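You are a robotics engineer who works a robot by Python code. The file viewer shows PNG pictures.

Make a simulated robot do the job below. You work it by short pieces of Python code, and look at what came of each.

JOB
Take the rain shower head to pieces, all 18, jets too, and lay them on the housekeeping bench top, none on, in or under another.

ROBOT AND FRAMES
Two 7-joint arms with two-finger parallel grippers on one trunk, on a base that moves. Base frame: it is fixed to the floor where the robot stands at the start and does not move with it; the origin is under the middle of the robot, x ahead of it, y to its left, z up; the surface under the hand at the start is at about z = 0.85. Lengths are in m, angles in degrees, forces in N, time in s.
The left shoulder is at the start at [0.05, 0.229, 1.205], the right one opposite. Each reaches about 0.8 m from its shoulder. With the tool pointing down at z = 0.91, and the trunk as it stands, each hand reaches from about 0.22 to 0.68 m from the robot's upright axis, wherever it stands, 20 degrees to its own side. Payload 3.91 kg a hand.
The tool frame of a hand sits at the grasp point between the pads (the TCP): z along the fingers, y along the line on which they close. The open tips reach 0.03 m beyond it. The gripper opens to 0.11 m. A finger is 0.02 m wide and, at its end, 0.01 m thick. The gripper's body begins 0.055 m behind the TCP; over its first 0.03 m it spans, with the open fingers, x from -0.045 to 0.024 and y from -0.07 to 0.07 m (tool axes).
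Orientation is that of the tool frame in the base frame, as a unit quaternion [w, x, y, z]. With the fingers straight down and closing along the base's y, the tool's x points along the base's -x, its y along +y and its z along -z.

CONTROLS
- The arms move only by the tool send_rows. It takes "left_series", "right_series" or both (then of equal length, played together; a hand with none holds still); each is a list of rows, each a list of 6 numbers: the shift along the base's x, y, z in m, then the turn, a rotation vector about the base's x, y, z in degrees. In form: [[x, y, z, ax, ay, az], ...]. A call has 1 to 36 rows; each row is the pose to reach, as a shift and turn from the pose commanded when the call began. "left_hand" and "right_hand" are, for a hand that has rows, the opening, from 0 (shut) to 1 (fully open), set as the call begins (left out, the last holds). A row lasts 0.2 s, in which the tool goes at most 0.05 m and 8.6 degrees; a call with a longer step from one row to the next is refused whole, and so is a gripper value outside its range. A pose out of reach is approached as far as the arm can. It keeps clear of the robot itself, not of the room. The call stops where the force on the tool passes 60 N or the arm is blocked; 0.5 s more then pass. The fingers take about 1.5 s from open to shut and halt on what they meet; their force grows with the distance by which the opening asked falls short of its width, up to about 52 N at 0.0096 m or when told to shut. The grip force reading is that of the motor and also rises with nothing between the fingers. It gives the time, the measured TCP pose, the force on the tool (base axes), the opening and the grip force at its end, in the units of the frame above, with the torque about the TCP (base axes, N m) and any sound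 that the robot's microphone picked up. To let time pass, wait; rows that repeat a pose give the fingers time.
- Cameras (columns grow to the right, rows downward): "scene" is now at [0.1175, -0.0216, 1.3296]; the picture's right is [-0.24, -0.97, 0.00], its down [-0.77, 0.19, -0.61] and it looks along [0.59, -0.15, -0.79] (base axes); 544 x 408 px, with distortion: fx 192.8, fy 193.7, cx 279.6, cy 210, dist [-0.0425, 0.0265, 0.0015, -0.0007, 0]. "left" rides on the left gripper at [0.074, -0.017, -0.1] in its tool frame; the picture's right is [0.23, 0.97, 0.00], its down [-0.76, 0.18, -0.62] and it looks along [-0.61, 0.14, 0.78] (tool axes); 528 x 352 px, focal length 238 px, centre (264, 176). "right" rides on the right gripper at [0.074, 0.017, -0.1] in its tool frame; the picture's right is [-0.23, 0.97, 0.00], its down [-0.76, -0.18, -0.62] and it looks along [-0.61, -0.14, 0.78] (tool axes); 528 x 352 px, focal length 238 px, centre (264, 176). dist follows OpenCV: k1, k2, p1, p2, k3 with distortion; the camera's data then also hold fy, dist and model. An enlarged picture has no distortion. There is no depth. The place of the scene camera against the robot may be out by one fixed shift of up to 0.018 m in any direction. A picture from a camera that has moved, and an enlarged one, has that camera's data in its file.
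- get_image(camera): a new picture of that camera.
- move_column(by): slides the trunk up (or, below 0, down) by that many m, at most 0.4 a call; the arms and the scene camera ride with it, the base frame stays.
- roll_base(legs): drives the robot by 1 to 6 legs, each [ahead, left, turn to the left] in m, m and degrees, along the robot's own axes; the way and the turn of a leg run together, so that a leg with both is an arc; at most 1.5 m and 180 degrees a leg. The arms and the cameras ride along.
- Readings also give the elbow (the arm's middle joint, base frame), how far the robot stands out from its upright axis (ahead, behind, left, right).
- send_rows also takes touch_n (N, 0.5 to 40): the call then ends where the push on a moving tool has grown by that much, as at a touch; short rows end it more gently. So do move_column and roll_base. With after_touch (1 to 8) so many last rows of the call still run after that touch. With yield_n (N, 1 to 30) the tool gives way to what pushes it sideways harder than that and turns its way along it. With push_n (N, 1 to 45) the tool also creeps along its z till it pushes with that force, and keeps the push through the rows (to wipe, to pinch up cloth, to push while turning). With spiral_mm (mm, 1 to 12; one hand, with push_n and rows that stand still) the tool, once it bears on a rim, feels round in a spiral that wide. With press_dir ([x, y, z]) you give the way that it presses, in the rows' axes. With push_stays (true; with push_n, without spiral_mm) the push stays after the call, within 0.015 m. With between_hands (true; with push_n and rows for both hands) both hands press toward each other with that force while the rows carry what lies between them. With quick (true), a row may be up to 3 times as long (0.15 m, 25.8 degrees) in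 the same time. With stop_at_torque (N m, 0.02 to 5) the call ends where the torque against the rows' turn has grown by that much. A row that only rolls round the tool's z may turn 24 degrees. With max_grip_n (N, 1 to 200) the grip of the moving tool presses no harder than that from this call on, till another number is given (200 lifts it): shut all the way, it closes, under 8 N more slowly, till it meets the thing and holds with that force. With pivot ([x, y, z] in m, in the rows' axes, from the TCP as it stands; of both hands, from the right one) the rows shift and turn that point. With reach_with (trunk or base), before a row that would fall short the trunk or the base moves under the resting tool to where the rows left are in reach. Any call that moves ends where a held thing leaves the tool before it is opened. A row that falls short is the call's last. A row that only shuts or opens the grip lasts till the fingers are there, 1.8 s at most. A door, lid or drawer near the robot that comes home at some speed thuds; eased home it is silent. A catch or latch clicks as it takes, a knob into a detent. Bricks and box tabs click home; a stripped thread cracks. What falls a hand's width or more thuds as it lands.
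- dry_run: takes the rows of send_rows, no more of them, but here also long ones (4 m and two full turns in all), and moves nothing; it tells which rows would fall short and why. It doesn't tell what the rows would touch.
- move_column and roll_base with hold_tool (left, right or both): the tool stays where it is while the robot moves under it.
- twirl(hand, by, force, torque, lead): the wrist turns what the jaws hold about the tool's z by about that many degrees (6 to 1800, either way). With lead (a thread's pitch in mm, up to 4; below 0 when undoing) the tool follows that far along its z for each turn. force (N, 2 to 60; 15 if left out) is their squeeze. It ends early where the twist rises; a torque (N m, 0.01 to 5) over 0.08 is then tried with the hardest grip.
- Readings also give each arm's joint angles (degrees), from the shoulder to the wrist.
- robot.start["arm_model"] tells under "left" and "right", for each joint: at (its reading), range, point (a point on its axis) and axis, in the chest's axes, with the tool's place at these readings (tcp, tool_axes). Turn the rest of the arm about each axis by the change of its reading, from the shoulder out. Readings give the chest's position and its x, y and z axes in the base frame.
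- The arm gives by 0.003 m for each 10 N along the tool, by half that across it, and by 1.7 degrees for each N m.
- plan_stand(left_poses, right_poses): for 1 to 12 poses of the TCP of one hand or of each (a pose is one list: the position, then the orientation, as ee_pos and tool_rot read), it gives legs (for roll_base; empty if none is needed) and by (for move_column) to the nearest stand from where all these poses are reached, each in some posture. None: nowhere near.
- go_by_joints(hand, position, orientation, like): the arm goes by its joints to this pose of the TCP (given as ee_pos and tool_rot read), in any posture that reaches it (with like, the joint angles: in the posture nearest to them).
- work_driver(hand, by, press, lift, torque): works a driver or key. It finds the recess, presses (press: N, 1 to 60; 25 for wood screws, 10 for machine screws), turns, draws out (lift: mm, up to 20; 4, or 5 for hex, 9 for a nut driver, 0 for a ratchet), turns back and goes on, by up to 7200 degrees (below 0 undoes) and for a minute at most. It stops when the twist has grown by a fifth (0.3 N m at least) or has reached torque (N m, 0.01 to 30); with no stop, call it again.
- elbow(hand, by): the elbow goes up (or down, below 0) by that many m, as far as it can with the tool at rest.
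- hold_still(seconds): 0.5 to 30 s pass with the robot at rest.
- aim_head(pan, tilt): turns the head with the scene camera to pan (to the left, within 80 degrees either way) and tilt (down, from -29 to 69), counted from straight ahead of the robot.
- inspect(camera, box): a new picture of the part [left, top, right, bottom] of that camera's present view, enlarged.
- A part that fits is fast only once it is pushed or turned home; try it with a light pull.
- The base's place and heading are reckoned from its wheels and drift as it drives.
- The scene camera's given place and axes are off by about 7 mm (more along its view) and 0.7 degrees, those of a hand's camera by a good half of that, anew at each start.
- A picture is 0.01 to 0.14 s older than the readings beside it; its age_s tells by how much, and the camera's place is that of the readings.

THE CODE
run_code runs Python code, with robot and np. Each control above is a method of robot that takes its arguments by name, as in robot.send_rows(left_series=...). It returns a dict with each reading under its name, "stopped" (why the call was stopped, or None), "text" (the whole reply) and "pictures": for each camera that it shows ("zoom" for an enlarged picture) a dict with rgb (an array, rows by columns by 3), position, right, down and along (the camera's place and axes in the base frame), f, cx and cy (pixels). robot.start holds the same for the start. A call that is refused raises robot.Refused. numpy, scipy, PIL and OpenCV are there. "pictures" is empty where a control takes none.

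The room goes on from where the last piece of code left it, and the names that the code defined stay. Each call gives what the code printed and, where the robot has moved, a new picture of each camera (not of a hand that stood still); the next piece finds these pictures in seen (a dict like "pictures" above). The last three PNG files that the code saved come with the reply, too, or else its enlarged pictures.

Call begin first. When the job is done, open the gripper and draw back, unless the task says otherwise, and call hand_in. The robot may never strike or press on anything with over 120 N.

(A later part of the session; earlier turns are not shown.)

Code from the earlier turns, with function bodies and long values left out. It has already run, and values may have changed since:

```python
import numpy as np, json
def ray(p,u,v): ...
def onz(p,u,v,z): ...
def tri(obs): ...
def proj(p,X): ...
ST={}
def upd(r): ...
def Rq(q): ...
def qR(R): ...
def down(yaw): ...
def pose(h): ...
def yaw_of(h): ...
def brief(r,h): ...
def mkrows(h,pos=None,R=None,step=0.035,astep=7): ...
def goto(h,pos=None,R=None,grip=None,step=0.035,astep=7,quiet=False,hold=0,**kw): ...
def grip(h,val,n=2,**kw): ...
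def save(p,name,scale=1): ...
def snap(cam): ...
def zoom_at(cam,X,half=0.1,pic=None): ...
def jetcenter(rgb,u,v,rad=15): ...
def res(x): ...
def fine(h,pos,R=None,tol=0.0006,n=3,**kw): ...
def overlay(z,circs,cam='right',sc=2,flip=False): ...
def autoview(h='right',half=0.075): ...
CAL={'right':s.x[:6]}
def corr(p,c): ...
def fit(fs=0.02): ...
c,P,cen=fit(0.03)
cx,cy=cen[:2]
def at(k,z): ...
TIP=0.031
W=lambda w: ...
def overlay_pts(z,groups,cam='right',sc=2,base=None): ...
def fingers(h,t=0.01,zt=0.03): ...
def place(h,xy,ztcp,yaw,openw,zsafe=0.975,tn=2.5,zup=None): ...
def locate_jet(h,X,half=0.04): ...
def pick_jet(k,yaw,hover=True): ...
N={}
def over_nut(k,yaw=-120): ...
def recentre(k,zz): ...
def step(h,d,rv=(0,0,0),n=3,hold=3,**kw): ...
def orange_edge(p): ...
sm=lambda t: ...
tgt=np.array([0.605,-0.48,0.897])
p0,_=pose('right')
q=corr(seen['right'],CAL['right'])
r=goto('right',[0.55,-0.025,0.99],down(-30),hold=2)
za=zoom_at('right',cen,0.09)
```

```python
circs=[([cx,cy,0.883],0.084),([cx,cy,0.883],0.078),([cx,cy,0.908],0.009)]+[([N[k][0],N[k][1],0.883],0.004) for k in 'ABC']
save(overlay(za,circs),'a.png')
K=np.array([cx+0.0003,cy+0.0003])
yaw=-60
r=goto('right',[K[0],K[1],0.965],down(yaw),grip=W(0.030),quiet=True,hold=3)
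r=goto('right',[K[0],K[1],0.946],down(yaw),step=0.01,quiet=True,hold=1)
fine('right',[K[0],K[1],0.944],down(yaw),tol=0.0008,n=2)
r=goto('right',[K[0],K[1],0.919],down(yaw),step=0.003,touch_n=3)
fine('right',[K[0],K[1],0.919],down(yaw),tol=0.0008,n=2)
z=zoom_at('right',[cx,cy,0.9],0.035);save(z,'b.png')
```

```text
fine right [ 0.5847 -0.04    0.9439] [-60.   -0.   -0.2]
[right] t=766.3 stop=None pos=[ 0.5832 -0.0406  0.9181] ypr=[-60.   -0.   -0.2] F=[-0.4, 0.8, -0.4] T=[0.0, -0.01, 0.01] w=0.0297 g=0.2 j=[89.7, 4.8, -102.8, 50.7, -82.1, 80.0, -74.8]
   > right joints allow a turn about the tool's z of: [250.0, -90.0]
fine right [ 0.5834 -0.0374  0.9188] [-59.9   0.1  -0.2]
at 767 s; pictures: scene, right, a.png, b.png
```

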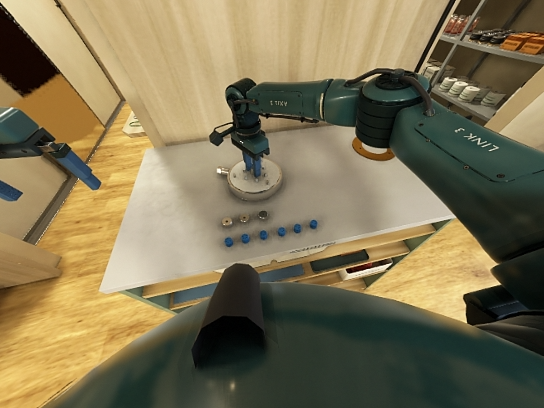

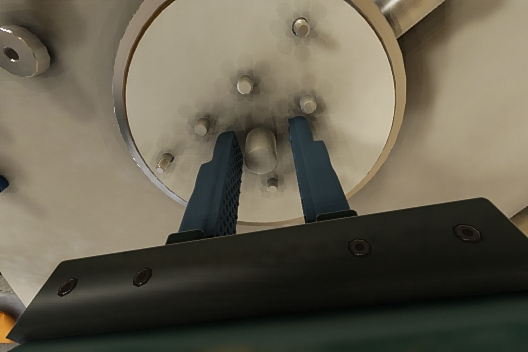

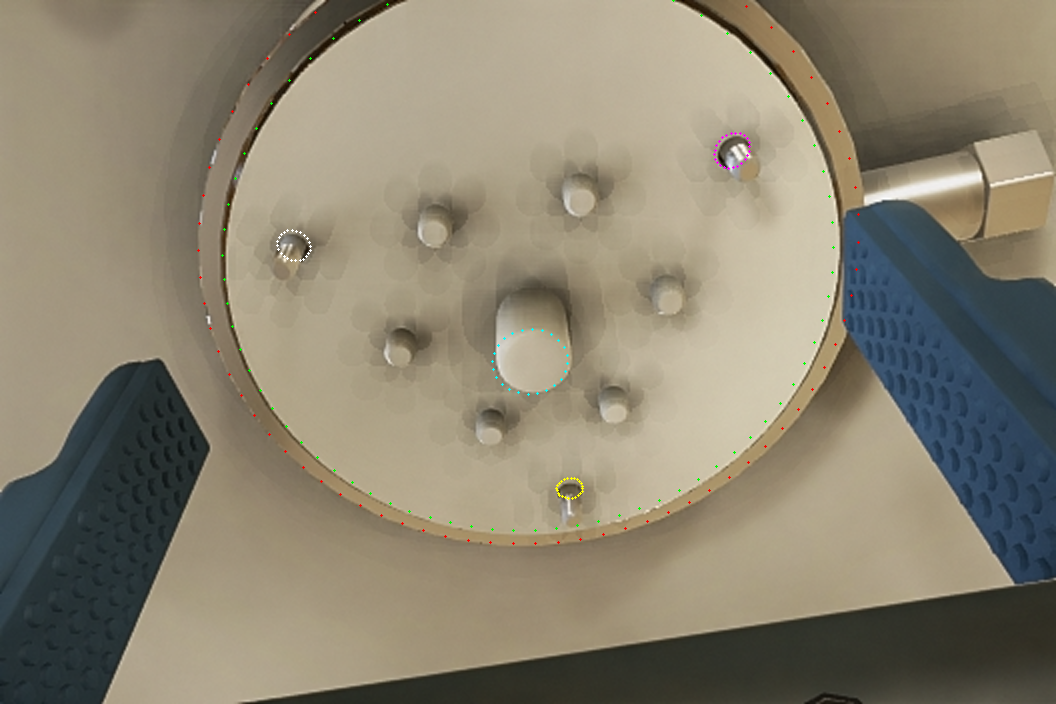

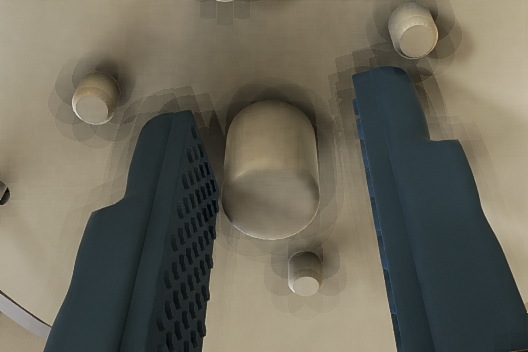

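```python
r=step('right',[0,-0.0015,0],n=1,hold=2)
r=upd(robot.send_rows(right_series=[[0]*6]*3,right_hand=0.0,max_grip_n=40));brief(r,'right')
r=upd(robot.hold_still(seconds=0.6));brief(r,'right')
r=step('right',[0,0,0.006],n=5,touch_n=10)
if not r['stopped']: r=step('right',[0,0,0.016],n=8,touch_n=6)
s1=zoom_at('scene',cen,0.08)
```

```text
None [ 0.5832 -0.0399  0.9191] [-59.9   0.   -0.3] F [-0.1, -0.1, -0.3] T [-0.02, -0.01, -0.03] w 0.0297 []
[right] t=769.4 stop=None pos=[ 0.5816 -0.04    0.9177] ypr=[-59.8   0.2  -0. ] F=[-2.9, -1.1, 0.8] T=[-0.13, 0.0, 0.0] w=0.0171 g=35.6 j=[89.6, 4.8, -102.8, 50.7, -82.1, 80.1, -74.9]
   > right joints allow a turn about the tool's z of: [250.0, -90.0]
[right] t=770.0 stop=None pos=[ 0.5816 -0.04    0.9177] ypr=[-59.8   0.2  -0. ] F=[-3.6, -0.9, 1.8] T=[-0.14, 0.04, 0.0] w=0.0171 g=34.9 j=[89.6, 4.8, -102.8, 50.7, -82.1, 80.1, -74.9]
None [ 0.5826 -0.0398  0.9237] [-59.8   0.4  -0. ] F [-6.0, -1.5, -3.2] T [0.02, 0.16, 0.0] w 0.0171 []
None [ 0.5824 -0.0417  0.9398] [-60.   0.  -0.] F [0.4, -0.4, -1.8] T [-0.04, -0.01, 0.02] w 0.0171 []
at 774 s; pictures: scene, right, 455_zoom.png
```

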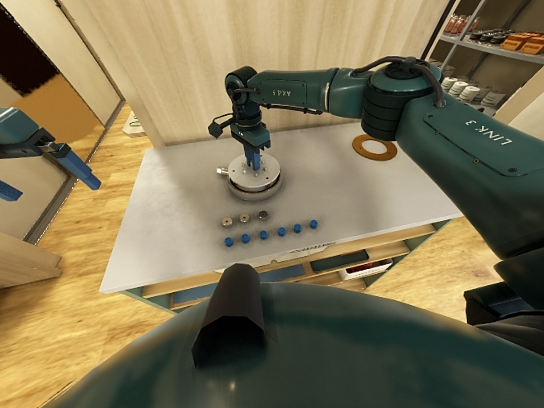

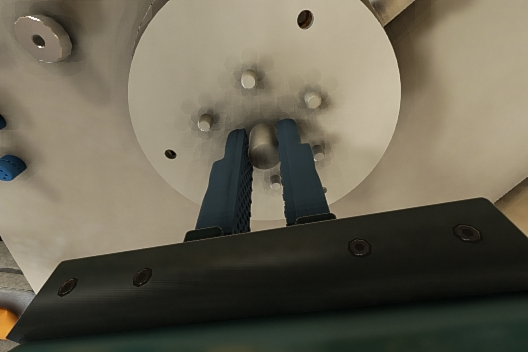

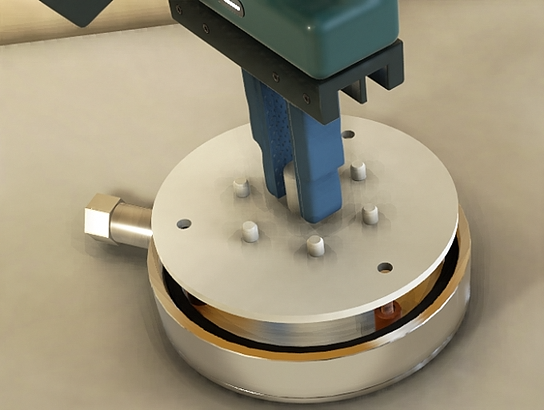

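```python
def smooth(h,pos,R=None,vstep=0.022,astep=5,hold=1,**kw):
    p,Rc=pose(h); d=np.array(pos,float)-p
    rv=np.zeros(3) if R is None else (R*Rc.inv()).as_rotvec(degrees=True)
    n=int(min(35-hold,max(3,np.ceil(1.5*np.linalg.norm(d)/vstep),np.ceil(1.5*np.linalg.norm(rv)/astep))))
    rows=[list(map(float,np.r_[d,rv]*sm((i+1)/n))) for i in range(n)]
    rows+=[rows[-1]]*hold
    t=robot.dry_run(**{h+'_series':rows})['text']
    if 'every row is in reach' not in t: raise RuntimeError(t)
    r=upd(robot.send_rows(**{h+'_series':rows},**kw)); brief(r,h); return r
p0,_=pose('right')
r=smooth('right',[p0[0],p0[1],0.98])
r=smooth('right',[0.43,-0.53,0.98],down(-90))
s1=zoom_at('scene',[cx,cy,0.87],0.08)
s2=zoom_at('scene',[0.43,-0.53,0.93],0.1)
```

```text
[right] t=775.2 stop=None pos=[ 0.5821 -0.04    0.9798] ypr=[-60.   0.  -0.] F=[-0.1, -0.4, -1.5] T=[-0.03, -0.02, 0.0] w=0.0171 g=35.3 j=[95.3, 5.8, -100.2, 52.3, -79.9, 85.6, -74.4]
   > right joints allow a turn about the tool's z of: [250.0, -90.0]
[right] t=779.5 stop=stopped in row 20 (right hand): the held thing left the tool; the commanded pose is now the measured one pos=[ 0.5037 -0.306   0.9811] ypr=[-76.2  -0.2   0. ] F=[-0.2, 0.1, -0.1] T=[-0.02, 0.0, 0.01] w=0.0001 g=40.3 j=[101.5, 53.2, -104.9, 90.4, -83.3, 84.1, -67.8]
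   > right joints allow a turn about the tool's z of: [240.0, -100.0]
   > heard: thud
   > stopped in row 20 (right hand): the held thing left the tool; the commanded pose is now the measured one
at 780 s; pictures: scene, right, 462_zoom.png, 464_zoom.png
```

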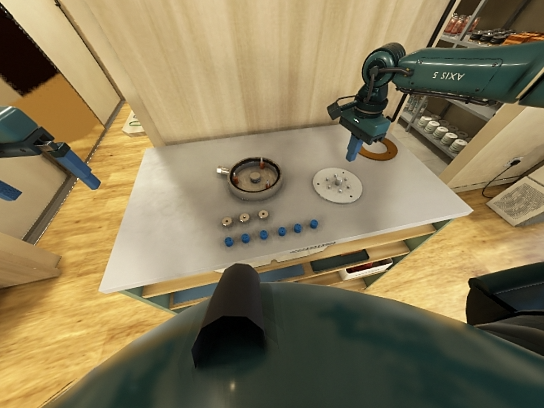

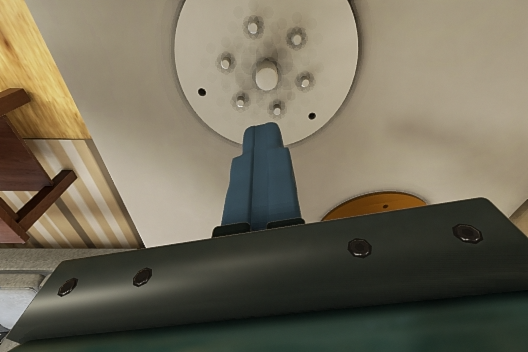

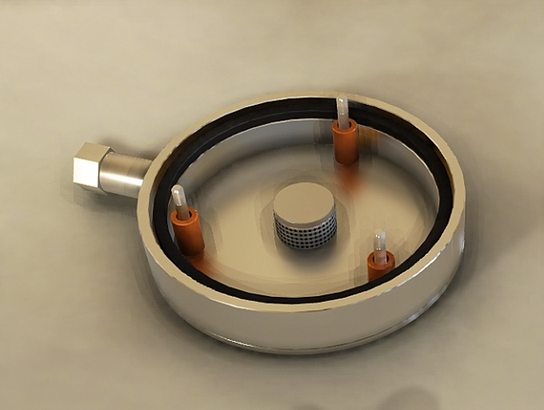

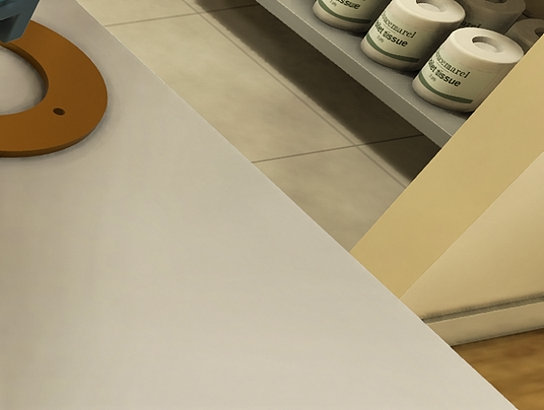

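```python
q=corr(seen['right'],CAL['right'])
PL=onz(q,266,77,0.878);print('plate',PL)
s2=zoom_at('scene',[PL[0],PL[1],0.855],0.08);save(s2,'a.png',1.5)
r=goto('right',[0.54,-0.03,0.99],down(-30),grip=1.0,hold=2)
upd(robot.hold_still(seconds=0.6))
za=zoom_at('right',[cx,cy,0.87],0.09);save(za,'b.png',2)
r=goto('right',[0.605,0.0,0.99],down(-120),hold=2)
upd(robot.hold_still(seconds=0.6))
zb=zoom_at('right',[cx,cy,0.87],0.09);save(zb,'c.png',2)
```

```text
plate [ 0.5069 -0.2916  0.878 ]
[right] t=781.9 stop=None pos=[ 0.5388 -0.0286  0.9883] ypr=[-29.9  -0.1  -0. ] F=[-0.4, -0.2, -0.1] T=[0.02, 0.03, -0.01] w=0.1097 g=0.1 j=[97.1, 10.9, -98.6, 68.2, -80.9, 85.8, -93.6]
   > right joints allow a turn about the tool's z of: [270.0, -70.0]
[right] t=785.6 stop=None pos=[ 0.6043 -0.0011  0.9916] ypr=[-120.3    0.3    0.2] F=[-0.4, 0.0, 0.8] T=[0.02, 0.02, -0.02] w=0.1097 g=0.0 j=[95.6, -8.5, -102.6, 28.7, -75.2, 88.6, -23.4]
   > right joints allow a turn about the tool's z of: [190.0, -150.0]
at 786 s; pictures: scene, right, a.png, b.png, c.png
```

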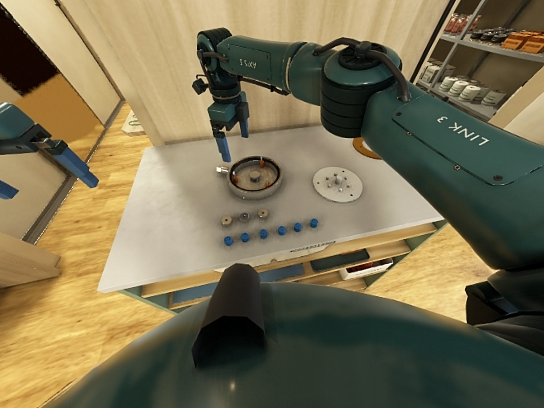

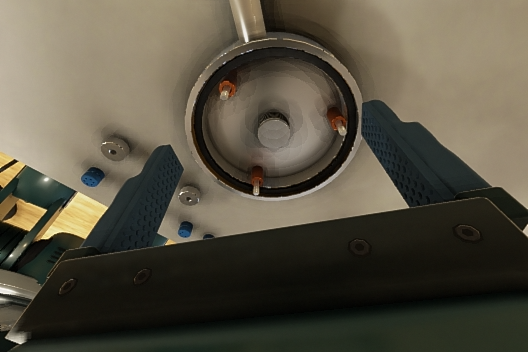

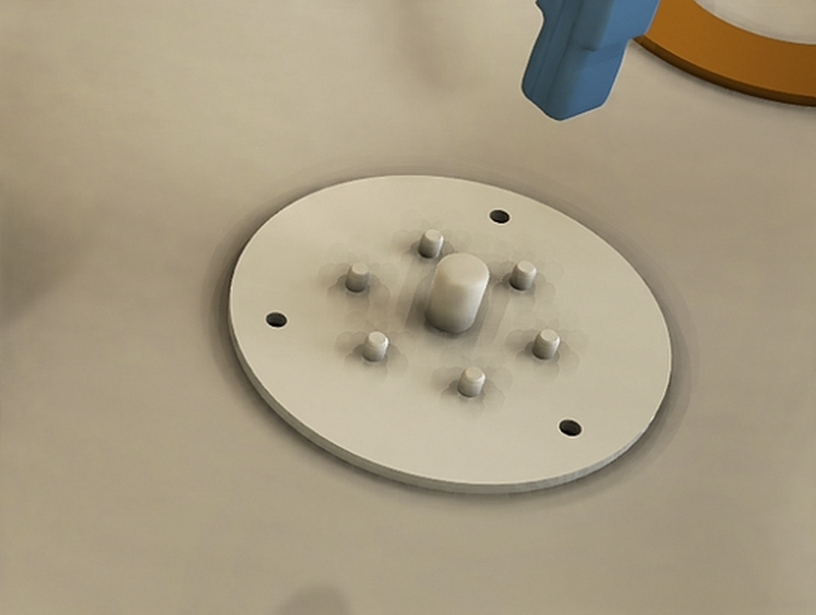

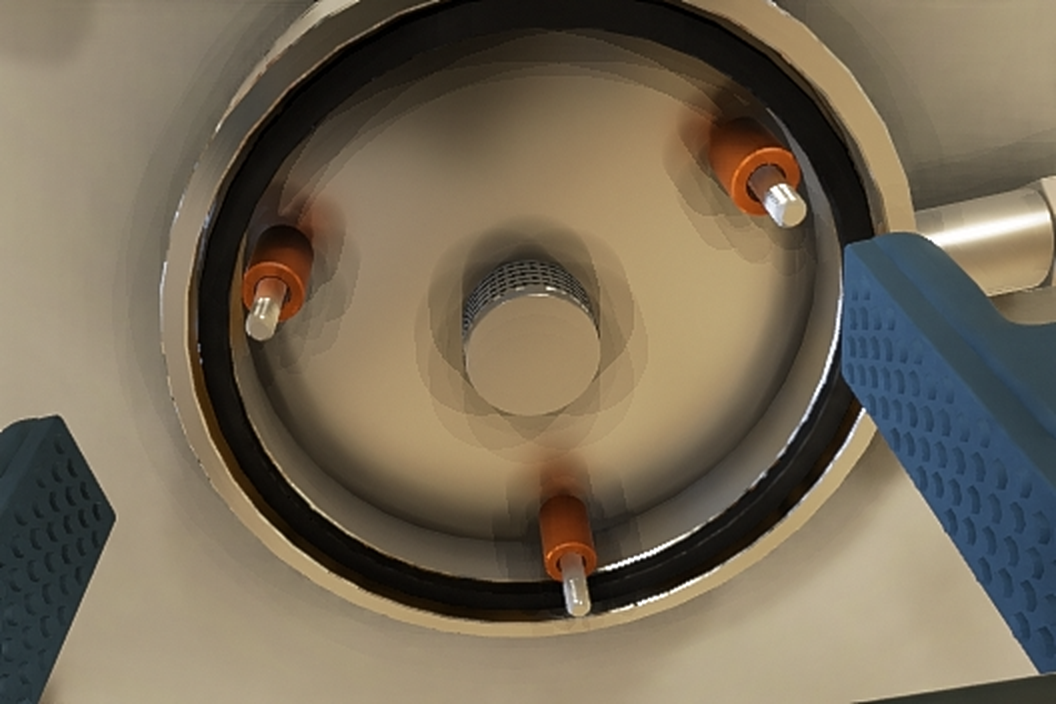

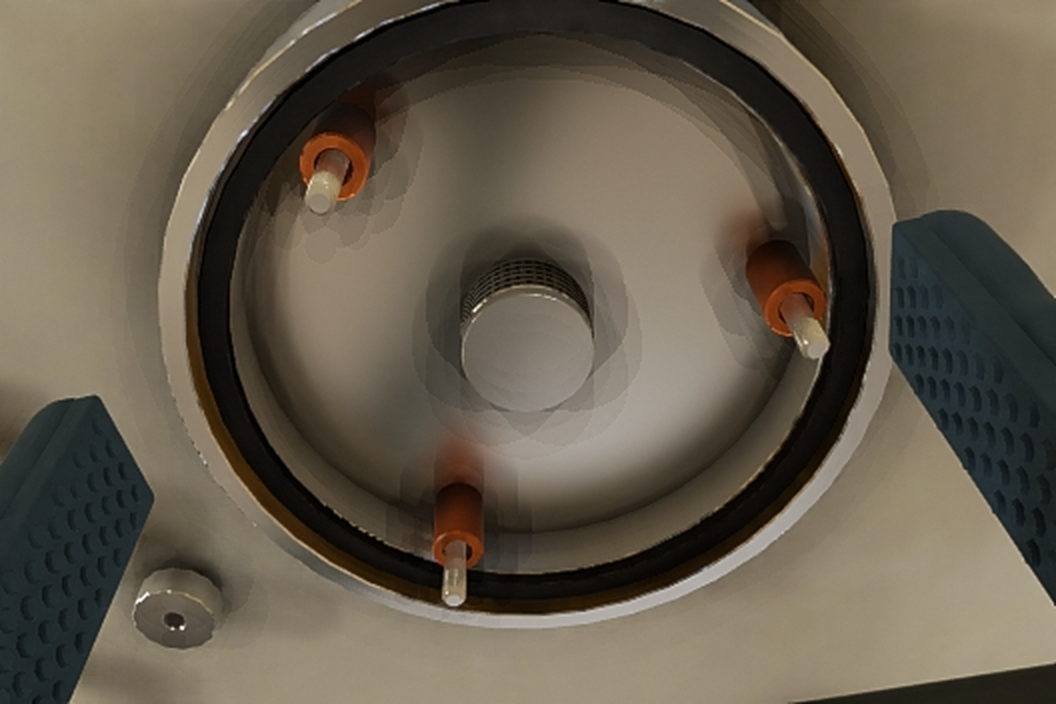

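```python
qa,qb=corr(za,CAL['right']),corr(zb,CAL['right'])
def t2(a,b): return tri([(qa,a[0]/2-.25,a[1]/2-.25),(qb,b[0]/2-.25,b[1]/2-.25)])
print('stud A',t2((789,209),(320,200)));print('stud B',t2((578,606),(816,349)));print('stud C',t2((260,328),(454,599)))
print('spacer A',t2((765,180),(334,167)));print('spacer B',t2((571,562),(794,307)));print('spacer C',t2((274,291),(458,548)))
print('strainer',t2((533,354),(527,350)))
p=snap('right')
zc=zoom_at('right',[cx+0.073*np.cos(np.radians(-80)),cy+0.073*np.sin(np.radians(-80)),0.878],0.02,p);save(zc,'a.png',2)
zd=zoom_at('right',[cx+0.073*np.cos(np.radians(150)),cy+0.073*np.sin(np.radians(150)),0.878],0.02,p);save(zd,'b.png',2)
circs=[([cx,cy,0.883],0.085),([cx,cy,0.883],0.080),([cx,cy,0.877],0.071),([cx,cy,0.857],0.071),([cx,cy,0.875],0.016),([N['A'][0],N['A'][1],0.877],0.007)]
save(overlay(zb,circs),'c.png')
```

```text
stud A (array([0.5839, 0.0229, 0.8963]), [0.0, 0.0])
stud B (array([ 0.6365, -0.0714,  0.8975]), [0.0002, 0.0002])
stud C (array([ 0.5288, -0.07  ,  0.8975]), [0.0003, 0.0003])
spacer A (array([0.5844, 0.0227, 0.8782]), [0.0, 0.0])
spacer B (array([ 0.6367, -0.0711,  0.8792]), [0.0007, 0.0007])
spacer C (array([ 0.5296, -0.0702,  0.8775]), [0.0005, 0.0005])
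strainer (array([ 0.5834, -0.0393,  0.8741]), [0.0005, 0.0005])
at 786 s; pictures: a.png, b.png, c.png
```

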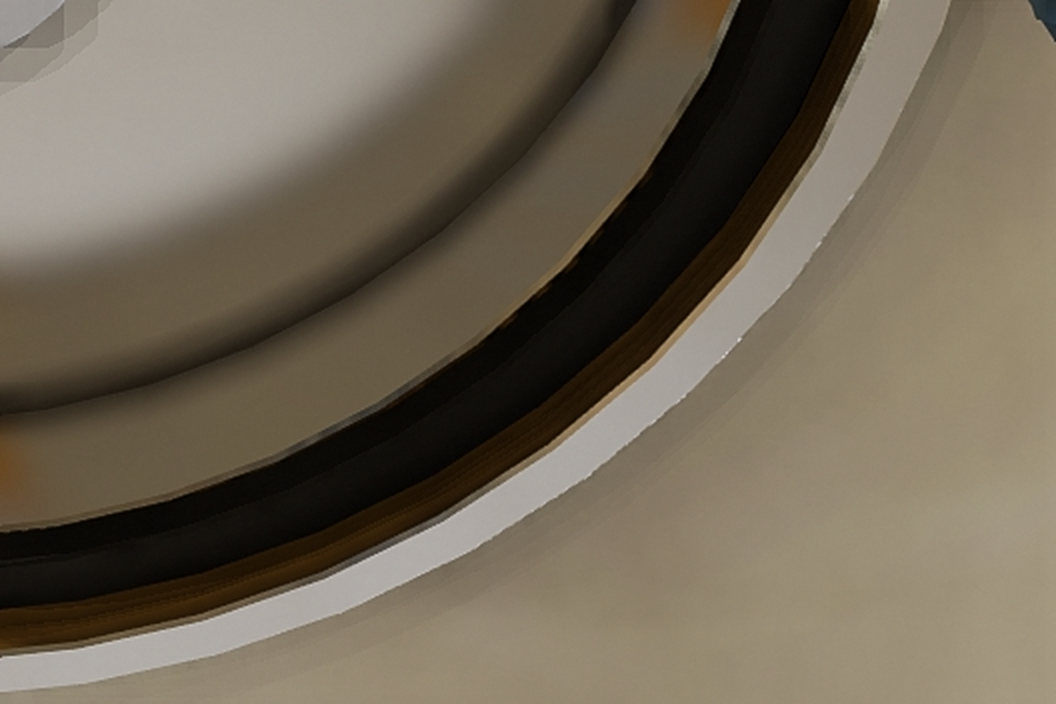

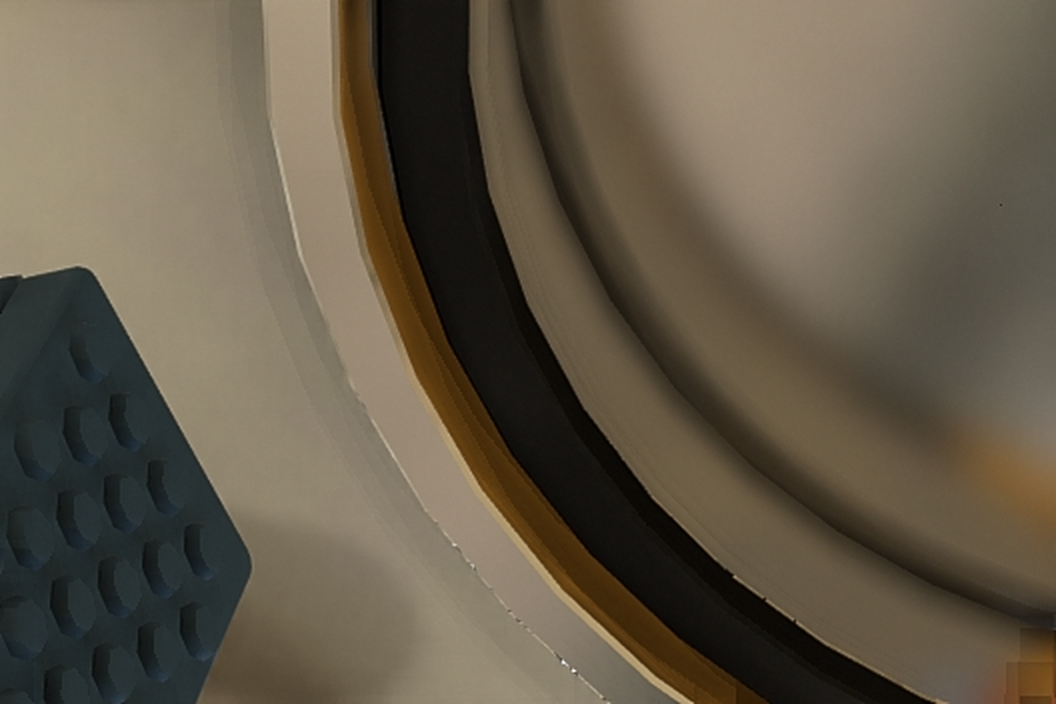

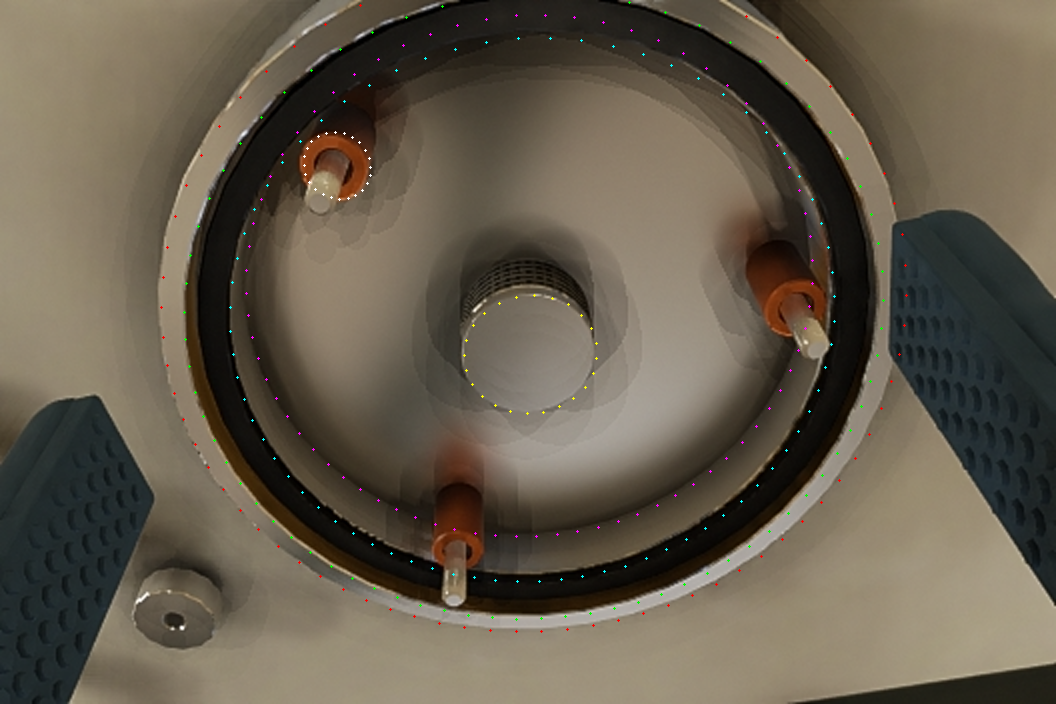

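```python
K=np.array([0.5832,-0.0397]); yaw=-60
def descend(h,K,yaw,opening,zh,zg,zsafe=0.965):
    goto(h,[K[0],K[1],zsafe],down(yaw),grip=W(opening),quiet=True,hold=3)
    goto(h,[K[0],K[1],zh+0.002],down(yaw),step=0.01,quiet=True,hold=1)
    fine(h,[K[0],K[1],zh],down(yaw),tol=0.0008,n=2)
    r=goto(h,[K[0],K[1],zg],down(yaw),step=0.003,touch_n=3)
    return not r['stopped']
ok=descend('right',K,yaw,0.044,0.915,0.862+TIP)
z=zoom_at('right',[cx,cy,0.87],0.035)
if ok:
    r=upd(robot.send_rows(right_series=[[0]*6]*3,right_hand=0.0,max_grip_n=20));brief(r,'right')
    r=upd(robot.hold_still(seconds=0.6));brief(r,'right')
    r=step('right',[0,0,0.006],n=6,touch_n=8)
    z=zoom_at('right',[cx,cy,0.87],0.035)
    s1=zoom_at('scene',[cx,cy,0.87],0.08)
```

```text
fine right [ 0.5821 -0.0413  0.9164] [-59.9  -0.4   0.3]
[right] t=793.0 stop=None pos=[ 0.5829 -0.039   0.8906] ypr=[-60.    0.3  -0.2] F=[0.0, 0.1, -0.5] T=[-0.02, 0.02, -0.01] w=0.0443 g=0.0 j=[87.6, 3.9, -103.5, 48.7, -82.6, 78.4, -75.6]
   > right joints allow a turn about the tool's z of: [250.0, -90.0]
[right] t=794.6 stop=None pos=[ 0.5829 -0.0391  0.8902] ypr=[-60.    0.3  -0.2] F=[-0.1, -0.4, -0.4] T=[-0.01, 0.02, -0.01] w=0.0311 g=20.1 j=[87.5, 3.9, -103.6, 48.8, -82.6, 78.3, -75.6]
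   > right joints allow a turn about the tool's z of: [250.0, -90.0]
[right] t=795.2 stop=None pos=[ 0.5829 -0.0391  0.8902] ypr=[-60.    0.3  -0.2] F=[-0.9, -0.3, -1.1] T=[-0.01, 0.01, 0.01] w=0.0311 g=20.1 j=[87.5, 3.9, -103.6, 48.8, -82.6, 78.3, -75.6]
None [ 0.5844 -0.0394  0.8979] [-60.    0.3  -0.2] F [-0.2, 0.4, 0.8] T [-0.04, 0.04, 0.0] w 0.0311 []
at 797 s; pictures: scene, right, 486_zoom.png, 491_zoom.png, 493_zoom.png
```

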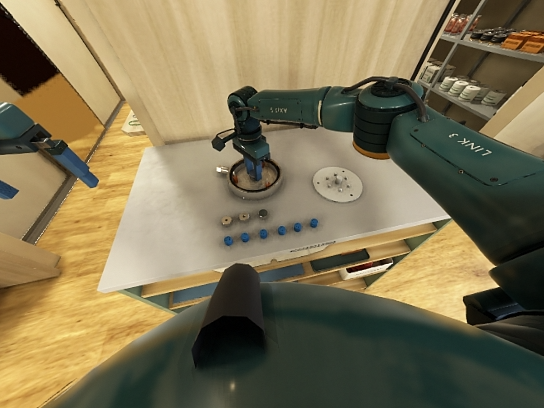

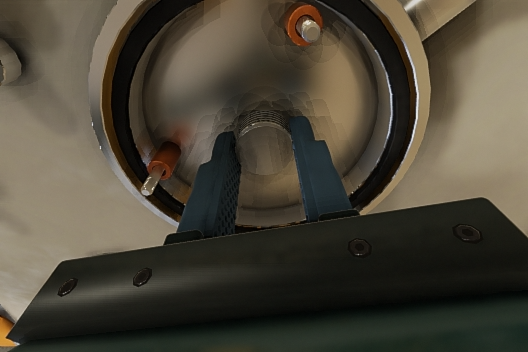

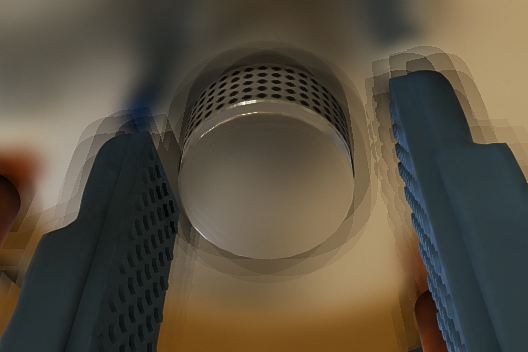

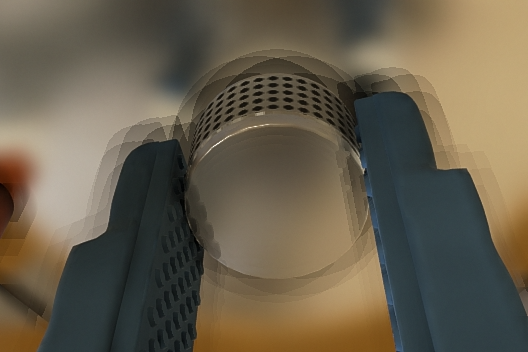

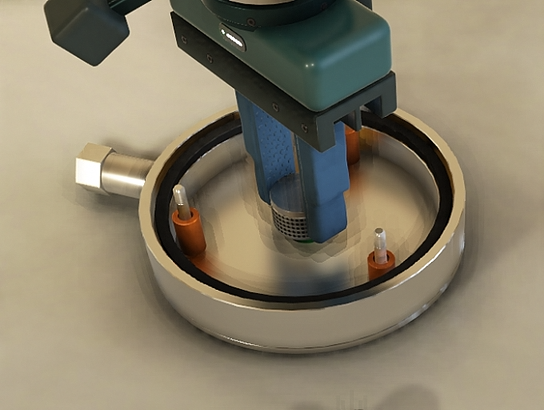

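```python
r=step('right',[0,0,0.02],n=8,hold=0,touch_n=5)
r=step('right',[0,0,0.025],n=5,hold=2)
s1=zoom_at('scene',[cx,cy,0.87],0.08)
z=zoom_at('right',[cx,cy,0.87],0.05)
```

```text
None [ 0.5835 -0.0382  0.918 ] [-60.2   0.2  -0.1] F [-0.4, -0.2, -0.5] T [0.02, 0.01, 0.01] w 0.0311 []
None [ 0.5831 -0.0383  0.9444] [-59.8   0.2  -0.1] F [0.2, -0.2, 0.2] T [0.02, 0.03, -0.01] w 0.0311 []
at 801 s; pictures: scene, right, 498_zoom.png, 500_zoom.png
```

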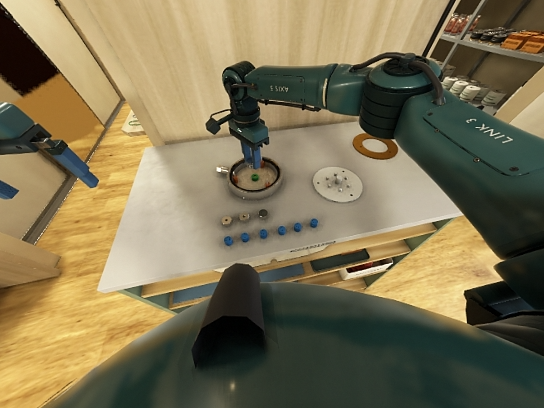

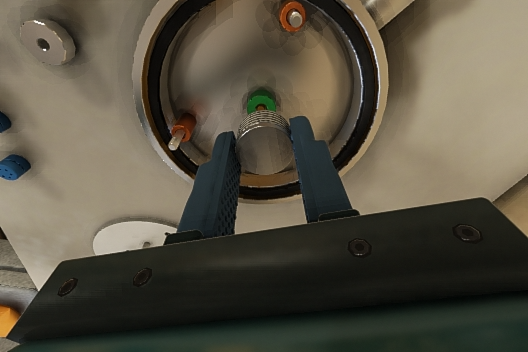

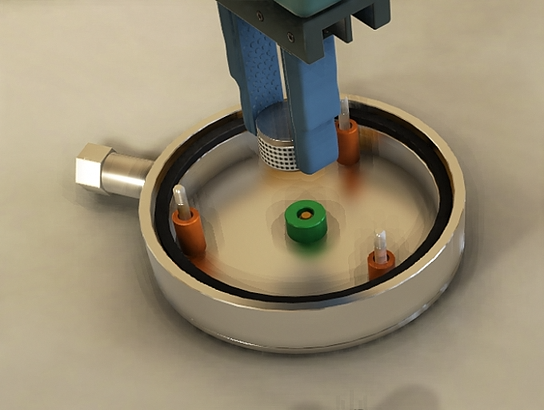

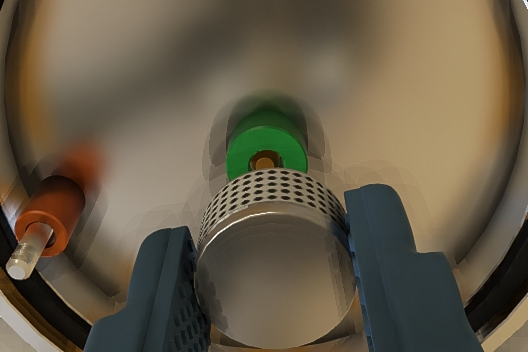

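```python
def carry_place(h,xy,ztcp,yaw,openw,via=None,zc=None,zup=0.965,tol=0.004):
    p,_=pose(h); zc=zc or p[2]
    for v in (via or [])+[xy]:
        r=smooth(h,[v[0],v[1],v[2] if len(v)>2 else zc],down(yaw),vstep=0.014)
        if r['stopped']: return False
    r=smooth(h,[xy[0],xy[1],ztcp+0.009],None,vstep=0.012)
    if r['stopped']: return False
    p,_=pose(h)
    r=goto(h,[p[0],p[1],ztcp-0.006],None,step=0.0015,touch_n=2.5,quiet=True)
    print('   touch z',pose(h)[0][2],'expected',ztcp)
    if not r['stopped'] or 'left the tool' in r['stopped'] or abs(pose(h)[0][2]-ztcp)>tol: print('UNEXPECTED'); return False
    r=upd(robot.send_rows(**{h+'_series':[[0]*6]*3,h+'_hand':W(openw)}))
    p,_=pose(h)
    r=goto(h,[p[0],p[1],p[2]+0.025],None,step=0.007,quiet=True)
    r=goto(h,[p[0],p[1],zup],None,quiet=True)
    return True
ok=carry_place('right',[0.378,-0.225],0.8845,-60,0.046,via=[[0.47,-0.14,0.94]],zc=0.925)
print(ok)
z=zoom_at('right',[0.378,-0.225,0.86],0.05)
```

```text
[right] t=804.4 stop=None pos=[ 0.4715 -0.1402  0.9383] ypr=[-60.4   0.1  -0.1] F=[0.6, -0.1, -0.3] T=[-0.01, 0.03, 0.01] w=0.0311 g=20.2 j=[97.3, 34.6, -105.5, 97.8, -85.5, 78.1, -57.6]
   > right joints allow a turn about the tool's z of: [230.0, -110.0]
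[right] t=807.8 stop=None pos=[ 0.3788 -0.2246  0.9245] ypr=[-60.    0.1   0.1] F=[0.1, 0.6, -0.6] T=[0.03, -0.03, -0.02] w=0.0311 g=20.2 j=[101.6, 57.1, -111.4, 122.2, -90.8, 76.8, -55.9]
   > right joints allow a turn about the tool's z of: [220.0, -110.0]
[right] t=809.1 stop=None pos=[ 0.3759 -0.2241  0.8939] ypr=[-60.    0.1   0.1] F=[0.1, -0.2, 0.0] T=[0.0, -0.01, -0.02] w=0.0311 g=20.2 j=[97.7, 56.3, -113.1, 121.5, -95.2, 73.6, -54.9]
   > right joints allow a turn about the tool's z of: [220.0, -110.0]
[right] t=811.3 stop=stopped in row 8 (right hand): the force on the tool changed by as much as was asked; the commanded pose now lies on the row's line, as far along as the tool got pos=[ 0.3764 -0.2255  0.8842] ypr=[-60.    0.1   0.1] F=[-0.6, -0.5, -0.9] T=[0.0, 0.01, -0.01] w=0.0311 g=19.9 j=[96.5, 56.2, -113.5, 120.9, -96.3, 72.7, -55.0]
   > right joints allow a turn about the tool's z of: [220.0, -110.0]
   > stopped in row 8 (right hand): the force on the tool changed by as much as was asked; the commanded pose now lies on the row's line, as far along as the tool got
   touch z 0.8842 expected 0.8845
True
at 814 s; pictures: scene, right, 513_zoom.png
```

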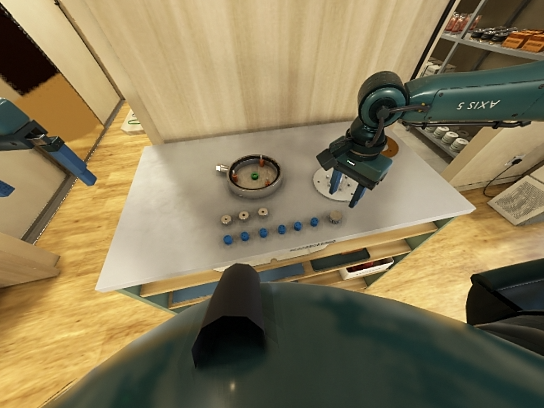

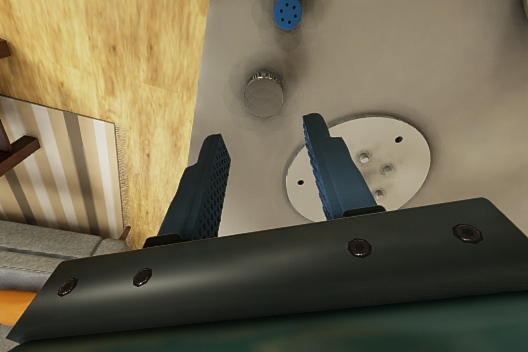

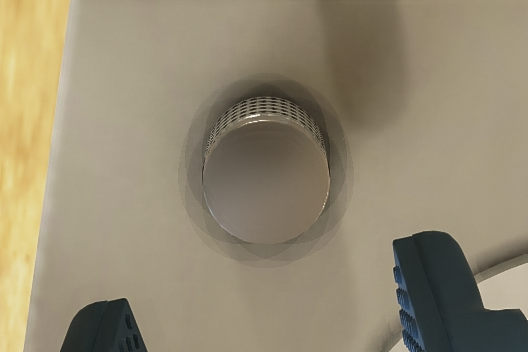

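```python
K=np.array([0.5832,-0.0397]); yaw=-60
ok=descend('right',K,yaw,0.034,0.908,0.8885)
z=zoom_at('right',[cx,cy,0.865],0.03)
if ok:
    r=upd(robot.send_rows(right_series=[[0]*6]*3,right_hand=0.0,max_grip_n=20));brief(r,'right')
    r=upd(robot.hold_still(seconds=0.6));brief(r,'right'); zg=pose('right')[0][2]
    r=step('right',[0,0,0.016],n=10,touch_n=8)
    z=zoom_at('right',[cx,cy,0.865],0.03)
    if not r['stopped']: r=step('right',[0,0,0.035],n=6,hold=2)
    s1=zoom_at('scene',[cx,cy,0.87],0.08)
```

```text
fine right [ 0.5831 -0.0396  0.9073] [-60.    0.5  -0.1]
[right] t=820.7 stop=None pos=[ 0.5836 -0.0397  0.8876] ypr=[-59.9  -0.1   0.1] F=[0.2, 0.1, 0.3] T=[-0.01, -0.01, -0.01] w=0.0339 g=0.0 j=[87.9, 4.3, -104.2, 49.6, -82.1, 77.7, -75.3]
   > right joints allow a turn about the tool's z of: [250.0, -90.0]
[right] t=822.2 stop=None pos=[ 0.5821 -0.0395  0.8873] ypr=[-59.9  -0.1  -0.1] F=[-2.6, 0.1, -0.1] T=[-0.01, 0.09, 0.02] w=0.0204 g=19.4 j=[87.9, 4.4, -104.3, 50.0, -82.2, 77.6, -75.1]
   > right joints allow a turn about the tool's z of: [250.0, -90.0]
[right] t=822.8 stop=None pos=[ 0.5821 -0.0396  0.8873] ypr=[-59.9  -0.1  -0.1] F=[-2.4, -0.2, 0.6] T=[-0.05, 0.08, 0.02] w=0.0204 g=19.7 j=[87.9, 4.4, -104.3, 50.0, -82.2, 77.6, -75.1]
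None [ 0.5827 -0.0398  0.9059] [-60.   -0.4  -0.2] F [0.2, 0.7, -0.1] T [0.01, -0.01, -0.01] w 0.0202 []
None [ 0.5839 -0.0405  0.9384] [-60.   -0.3  -0.2] F [0.2, 0.8, 0.5] T [0.0, -0.01, 0.03] w 0.0202 []
at 827 s; pictures: scene, right, 520_zoom.png, 525_zoom.png, 528_zoom.png
```

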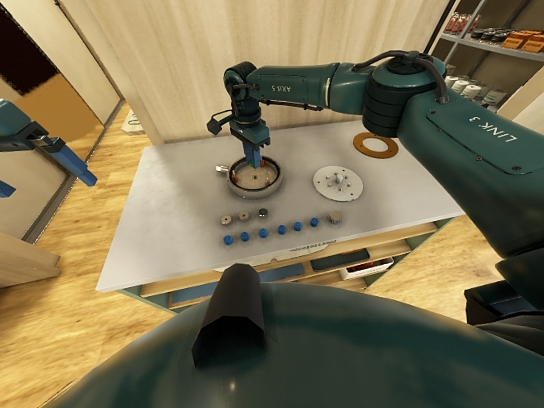

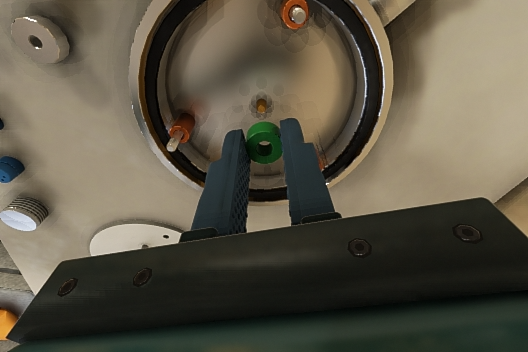

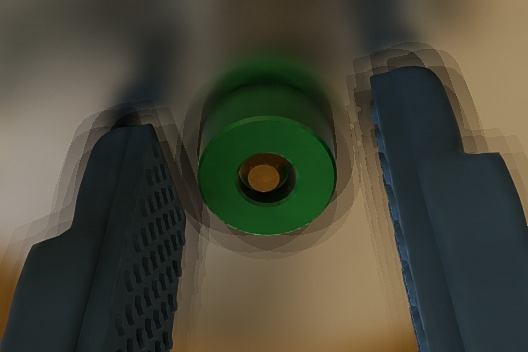

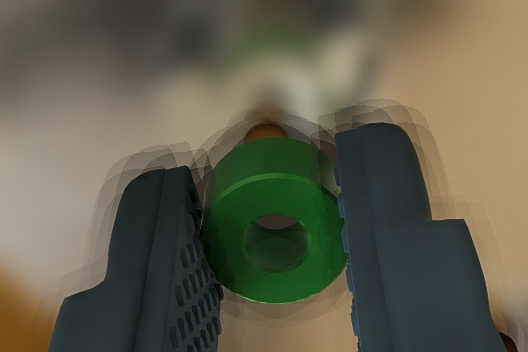

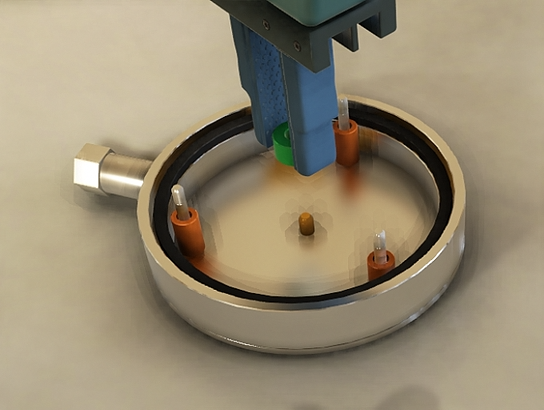

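```python
ok=carry_place('right',[0.375,-0.29],0.8815,-60,0.032,via=[[0.46,-0.15,0.938]],zc=0.925)
print(ok)
SP={'A':np.array([0.5842,0.0227]),'B':np.array([0.6366,-0.0712]),'C':np.array([0.5292,-0.0701])}
BC=np.mean(list(SP.values()),0);print(BC)
def over_spacer(k,yaw):
    o=SP[k]-BC;o/=np.linalg.norm(o)
    K=SP[k]-o*0.0052-down(yaw).apply([0,0.0005,0])[:2]
    return descend('right',K,yaw,0.022,0.914,0.867+TIP)
if ok:
    ok=over_spacer('C',-151)
    z=zoom_at('right',[*SP['C'],0.875],0.03)
```

```text
[right] t=831.2 stop=None pos=[ 0.4591 -0.1502  0.938 ] ypr=[-59.9   0.1   0.1] F=[-0.4, -0.5, 0.0] T=[0.0, -0.02, -0.01] w=0.0202 g=19.3 j=[99.8, 37.1, -106.9, 101.3, -84.2, 77.8, -57.6]
   > right joints allow a turn about the tool's z of: [230.0, -110.0]
[right] t=835.2 stop=None pos=[ 0.375  -0.2893  0.9259] ypr=[-59.9   0.1   0.1] F=[0.3, 1.1, -0.2] T=[0.01, 0.01, 0.02] w=0.0202 g=19.1 j=[101.1, 68.6, -110.7, 121.5, -91.9, 79.0, -67.7]
   > right joints allow a turn about the tool's z of: [240.0, -100.0]
[right] t=836.5 stop=None pos=[ 0.3756 -0.2897  0.8915] ypr=[-59.9   0.2   0.1] F=[-0.3, -0.4, -0.6] T=[0.0, 0.0, 0.0] w=0.0202 g=19.1 j=[96.4, 67.4, -112.5, 120.0, -96.1, 74.5, -67.2]
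   > right joints allow a turn about the tool's z of: [240.0, -100.0]
[right] t=838.7 stop=stopped in row 8 (right hand): the force on the tool changed by as much as was asked; the commanded pose now lies on the row's line, as far along as the tool got pos=[ 0.3757 -0.2911  0.8811] ypr=[-60.    0.2  -0. ] F=[-0.4, 0.4, 0.9] T=[0.0, -0.02, 0.0] w=0.0202 g=18.7 j=[95.1, 67.2, -112.8, 119.5, -97.2, 73.3, -67.1]
   > right joints allow a turn about the tool's z of: [240.0, -100.0]
   > stopped in row 8 (right hand): the force on the tool changed by as much as was asked; the commanded pose now lies on the row's line, as far along as the tool got
   touch z 0.8811 expected 0.8815
True
[ 0.5833 -0.0395]
fine right [ 0.5345 -0.0688  0.9143] [-150.7   -0.3   -0.3]
[right] t=849.3 stop=None pos=[ 0.5329 -0.0631  0.8987] ypr=[-151.2    0.3   -0.1] F=[0.1, 0.4, 0.3] T=[0.03, 0.02, -0.03] w=0.0218 g=0.0 j=[93.0, 15.6, -107.4, 72.8, -81.9, 75.3, 26.9]
   > right joints allow a turn about the tool's z of: [160.0, -200.0]
at 849 s; pictures: scene, right, 546_zoom.png
```

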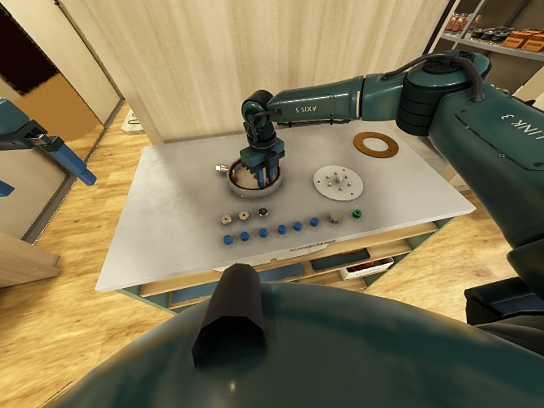

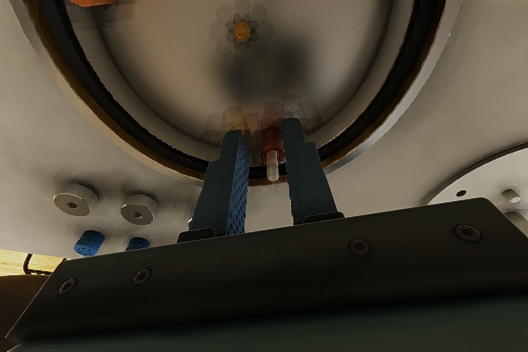

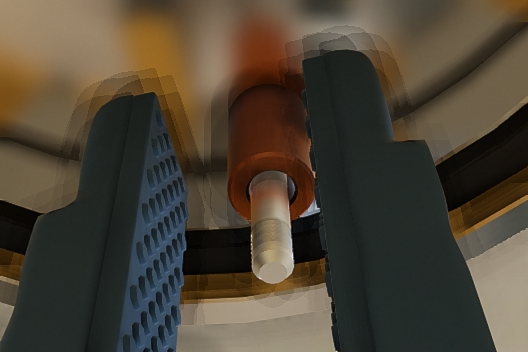

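```python
def take_spacer(k,yaw):
    o=SP[k]-BC;o/=np.linalg.norm(o)
    K=SP[k]-o*0.0048-down(yaw).apply([0,0.0005,0])[:2]
    for i in range(4):
        e=np.r_[K,0.898]-pose('right')[0]
        if np.linalg.norm(e[:2])<0.001: break
        r=step('right',e*0.8,n=2,hold=2,touch_n=4)
    r=upd(robot.send_rows(right_series=[[0]*6]*3,right_hand=0.0,max_grip_n=15));brief(r,'right')
    r=upd(robot.hold_still(seconds=0.6));brief(r,'right'); zg=pose('right')[0][2]
    if not 0.011<r['right_width']<0.0155: return None
    for dz in (0.012,0.018,0.022):
        F=np.array(r['right_wrist_force']);c=np.r_[F[:2],0]*0.00015 if np.linalg.norm(F[:2])>1.5 else np.zeros(3)
        r=step('right',c+[0,0,dz],n=8,hold=2,touch_n=7)
        if r['stopped']: return None
    return zg
zg=take_spacer('C',-151);print(zg)
z=zoom_at('right',[*SP['C'],0.90],0.04)
s1=zoom_at('scene',[cx,cy,0.88],0.08)
```

```text
None [ 0.5341 -0.069   0.898 ] [-151.2    0.3   -0.1] F [1.0, 1.2, -0.8] T [-0.02, 0.01, 0.01] w 0.0218 []
None [ 0.5332 -0.0676  0.8987] [-151.2    0.3   -0.1] F [0.0, -0.4, -0.1] T [-0.01, -0.05, 0.04] w 0.0218 []
[right] t=852.9 stop=None pos=[ 0.5332 -0.0676  0.8987] ypr=[-151.2    0.3   -0.1] F=[0.3, -0.3, -0.1] T=[0.01, 0.0, -0.03] w=0.0128 g=13.0 j=[93.0, 16.0, -107.4, 73.0, -82.0, 75.3, 26.6]
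   > right joints allow a turn about the tool's z of: [160.0, -190.0]
[right] t=853.5 stop=None pos=[ 0.5332 -0.0676  0.8987] ypr=[-151.2    0.3   -0.1] F=[-0.5, 0.3, 0.1] T=[-0.02, 0.01, 0.0] w=0.0128 g=12.8 j=[93.0, 16.0, -107.4, 73.0, -82.0, 75.3, 26.6]
None [ 0.5323 -0.0688  0.9116] [-151.2    0.3   -0.1] F [-0.3, -0.2, 0.2] T [0.0, -0.03, 0.03] w 0.0129 []
None [ 0.5331 -0.0689  0.9278] [-151.2    0.3   -0.1] F [0.5, -0.2, 0.9] T [-0.06, 0.0, 0.0] w 0.0125 []
None [ 0.5309 -0.0673  0.9499] [-151.2    0.3   -0.1] F [1.0, 0.6, 0.0] T [0.01, 0.01, 0.01] w 0.0125 []
0.8987
at 860 s; pictures: scene, right, 556_zoom.png, 558_zoom.png
```

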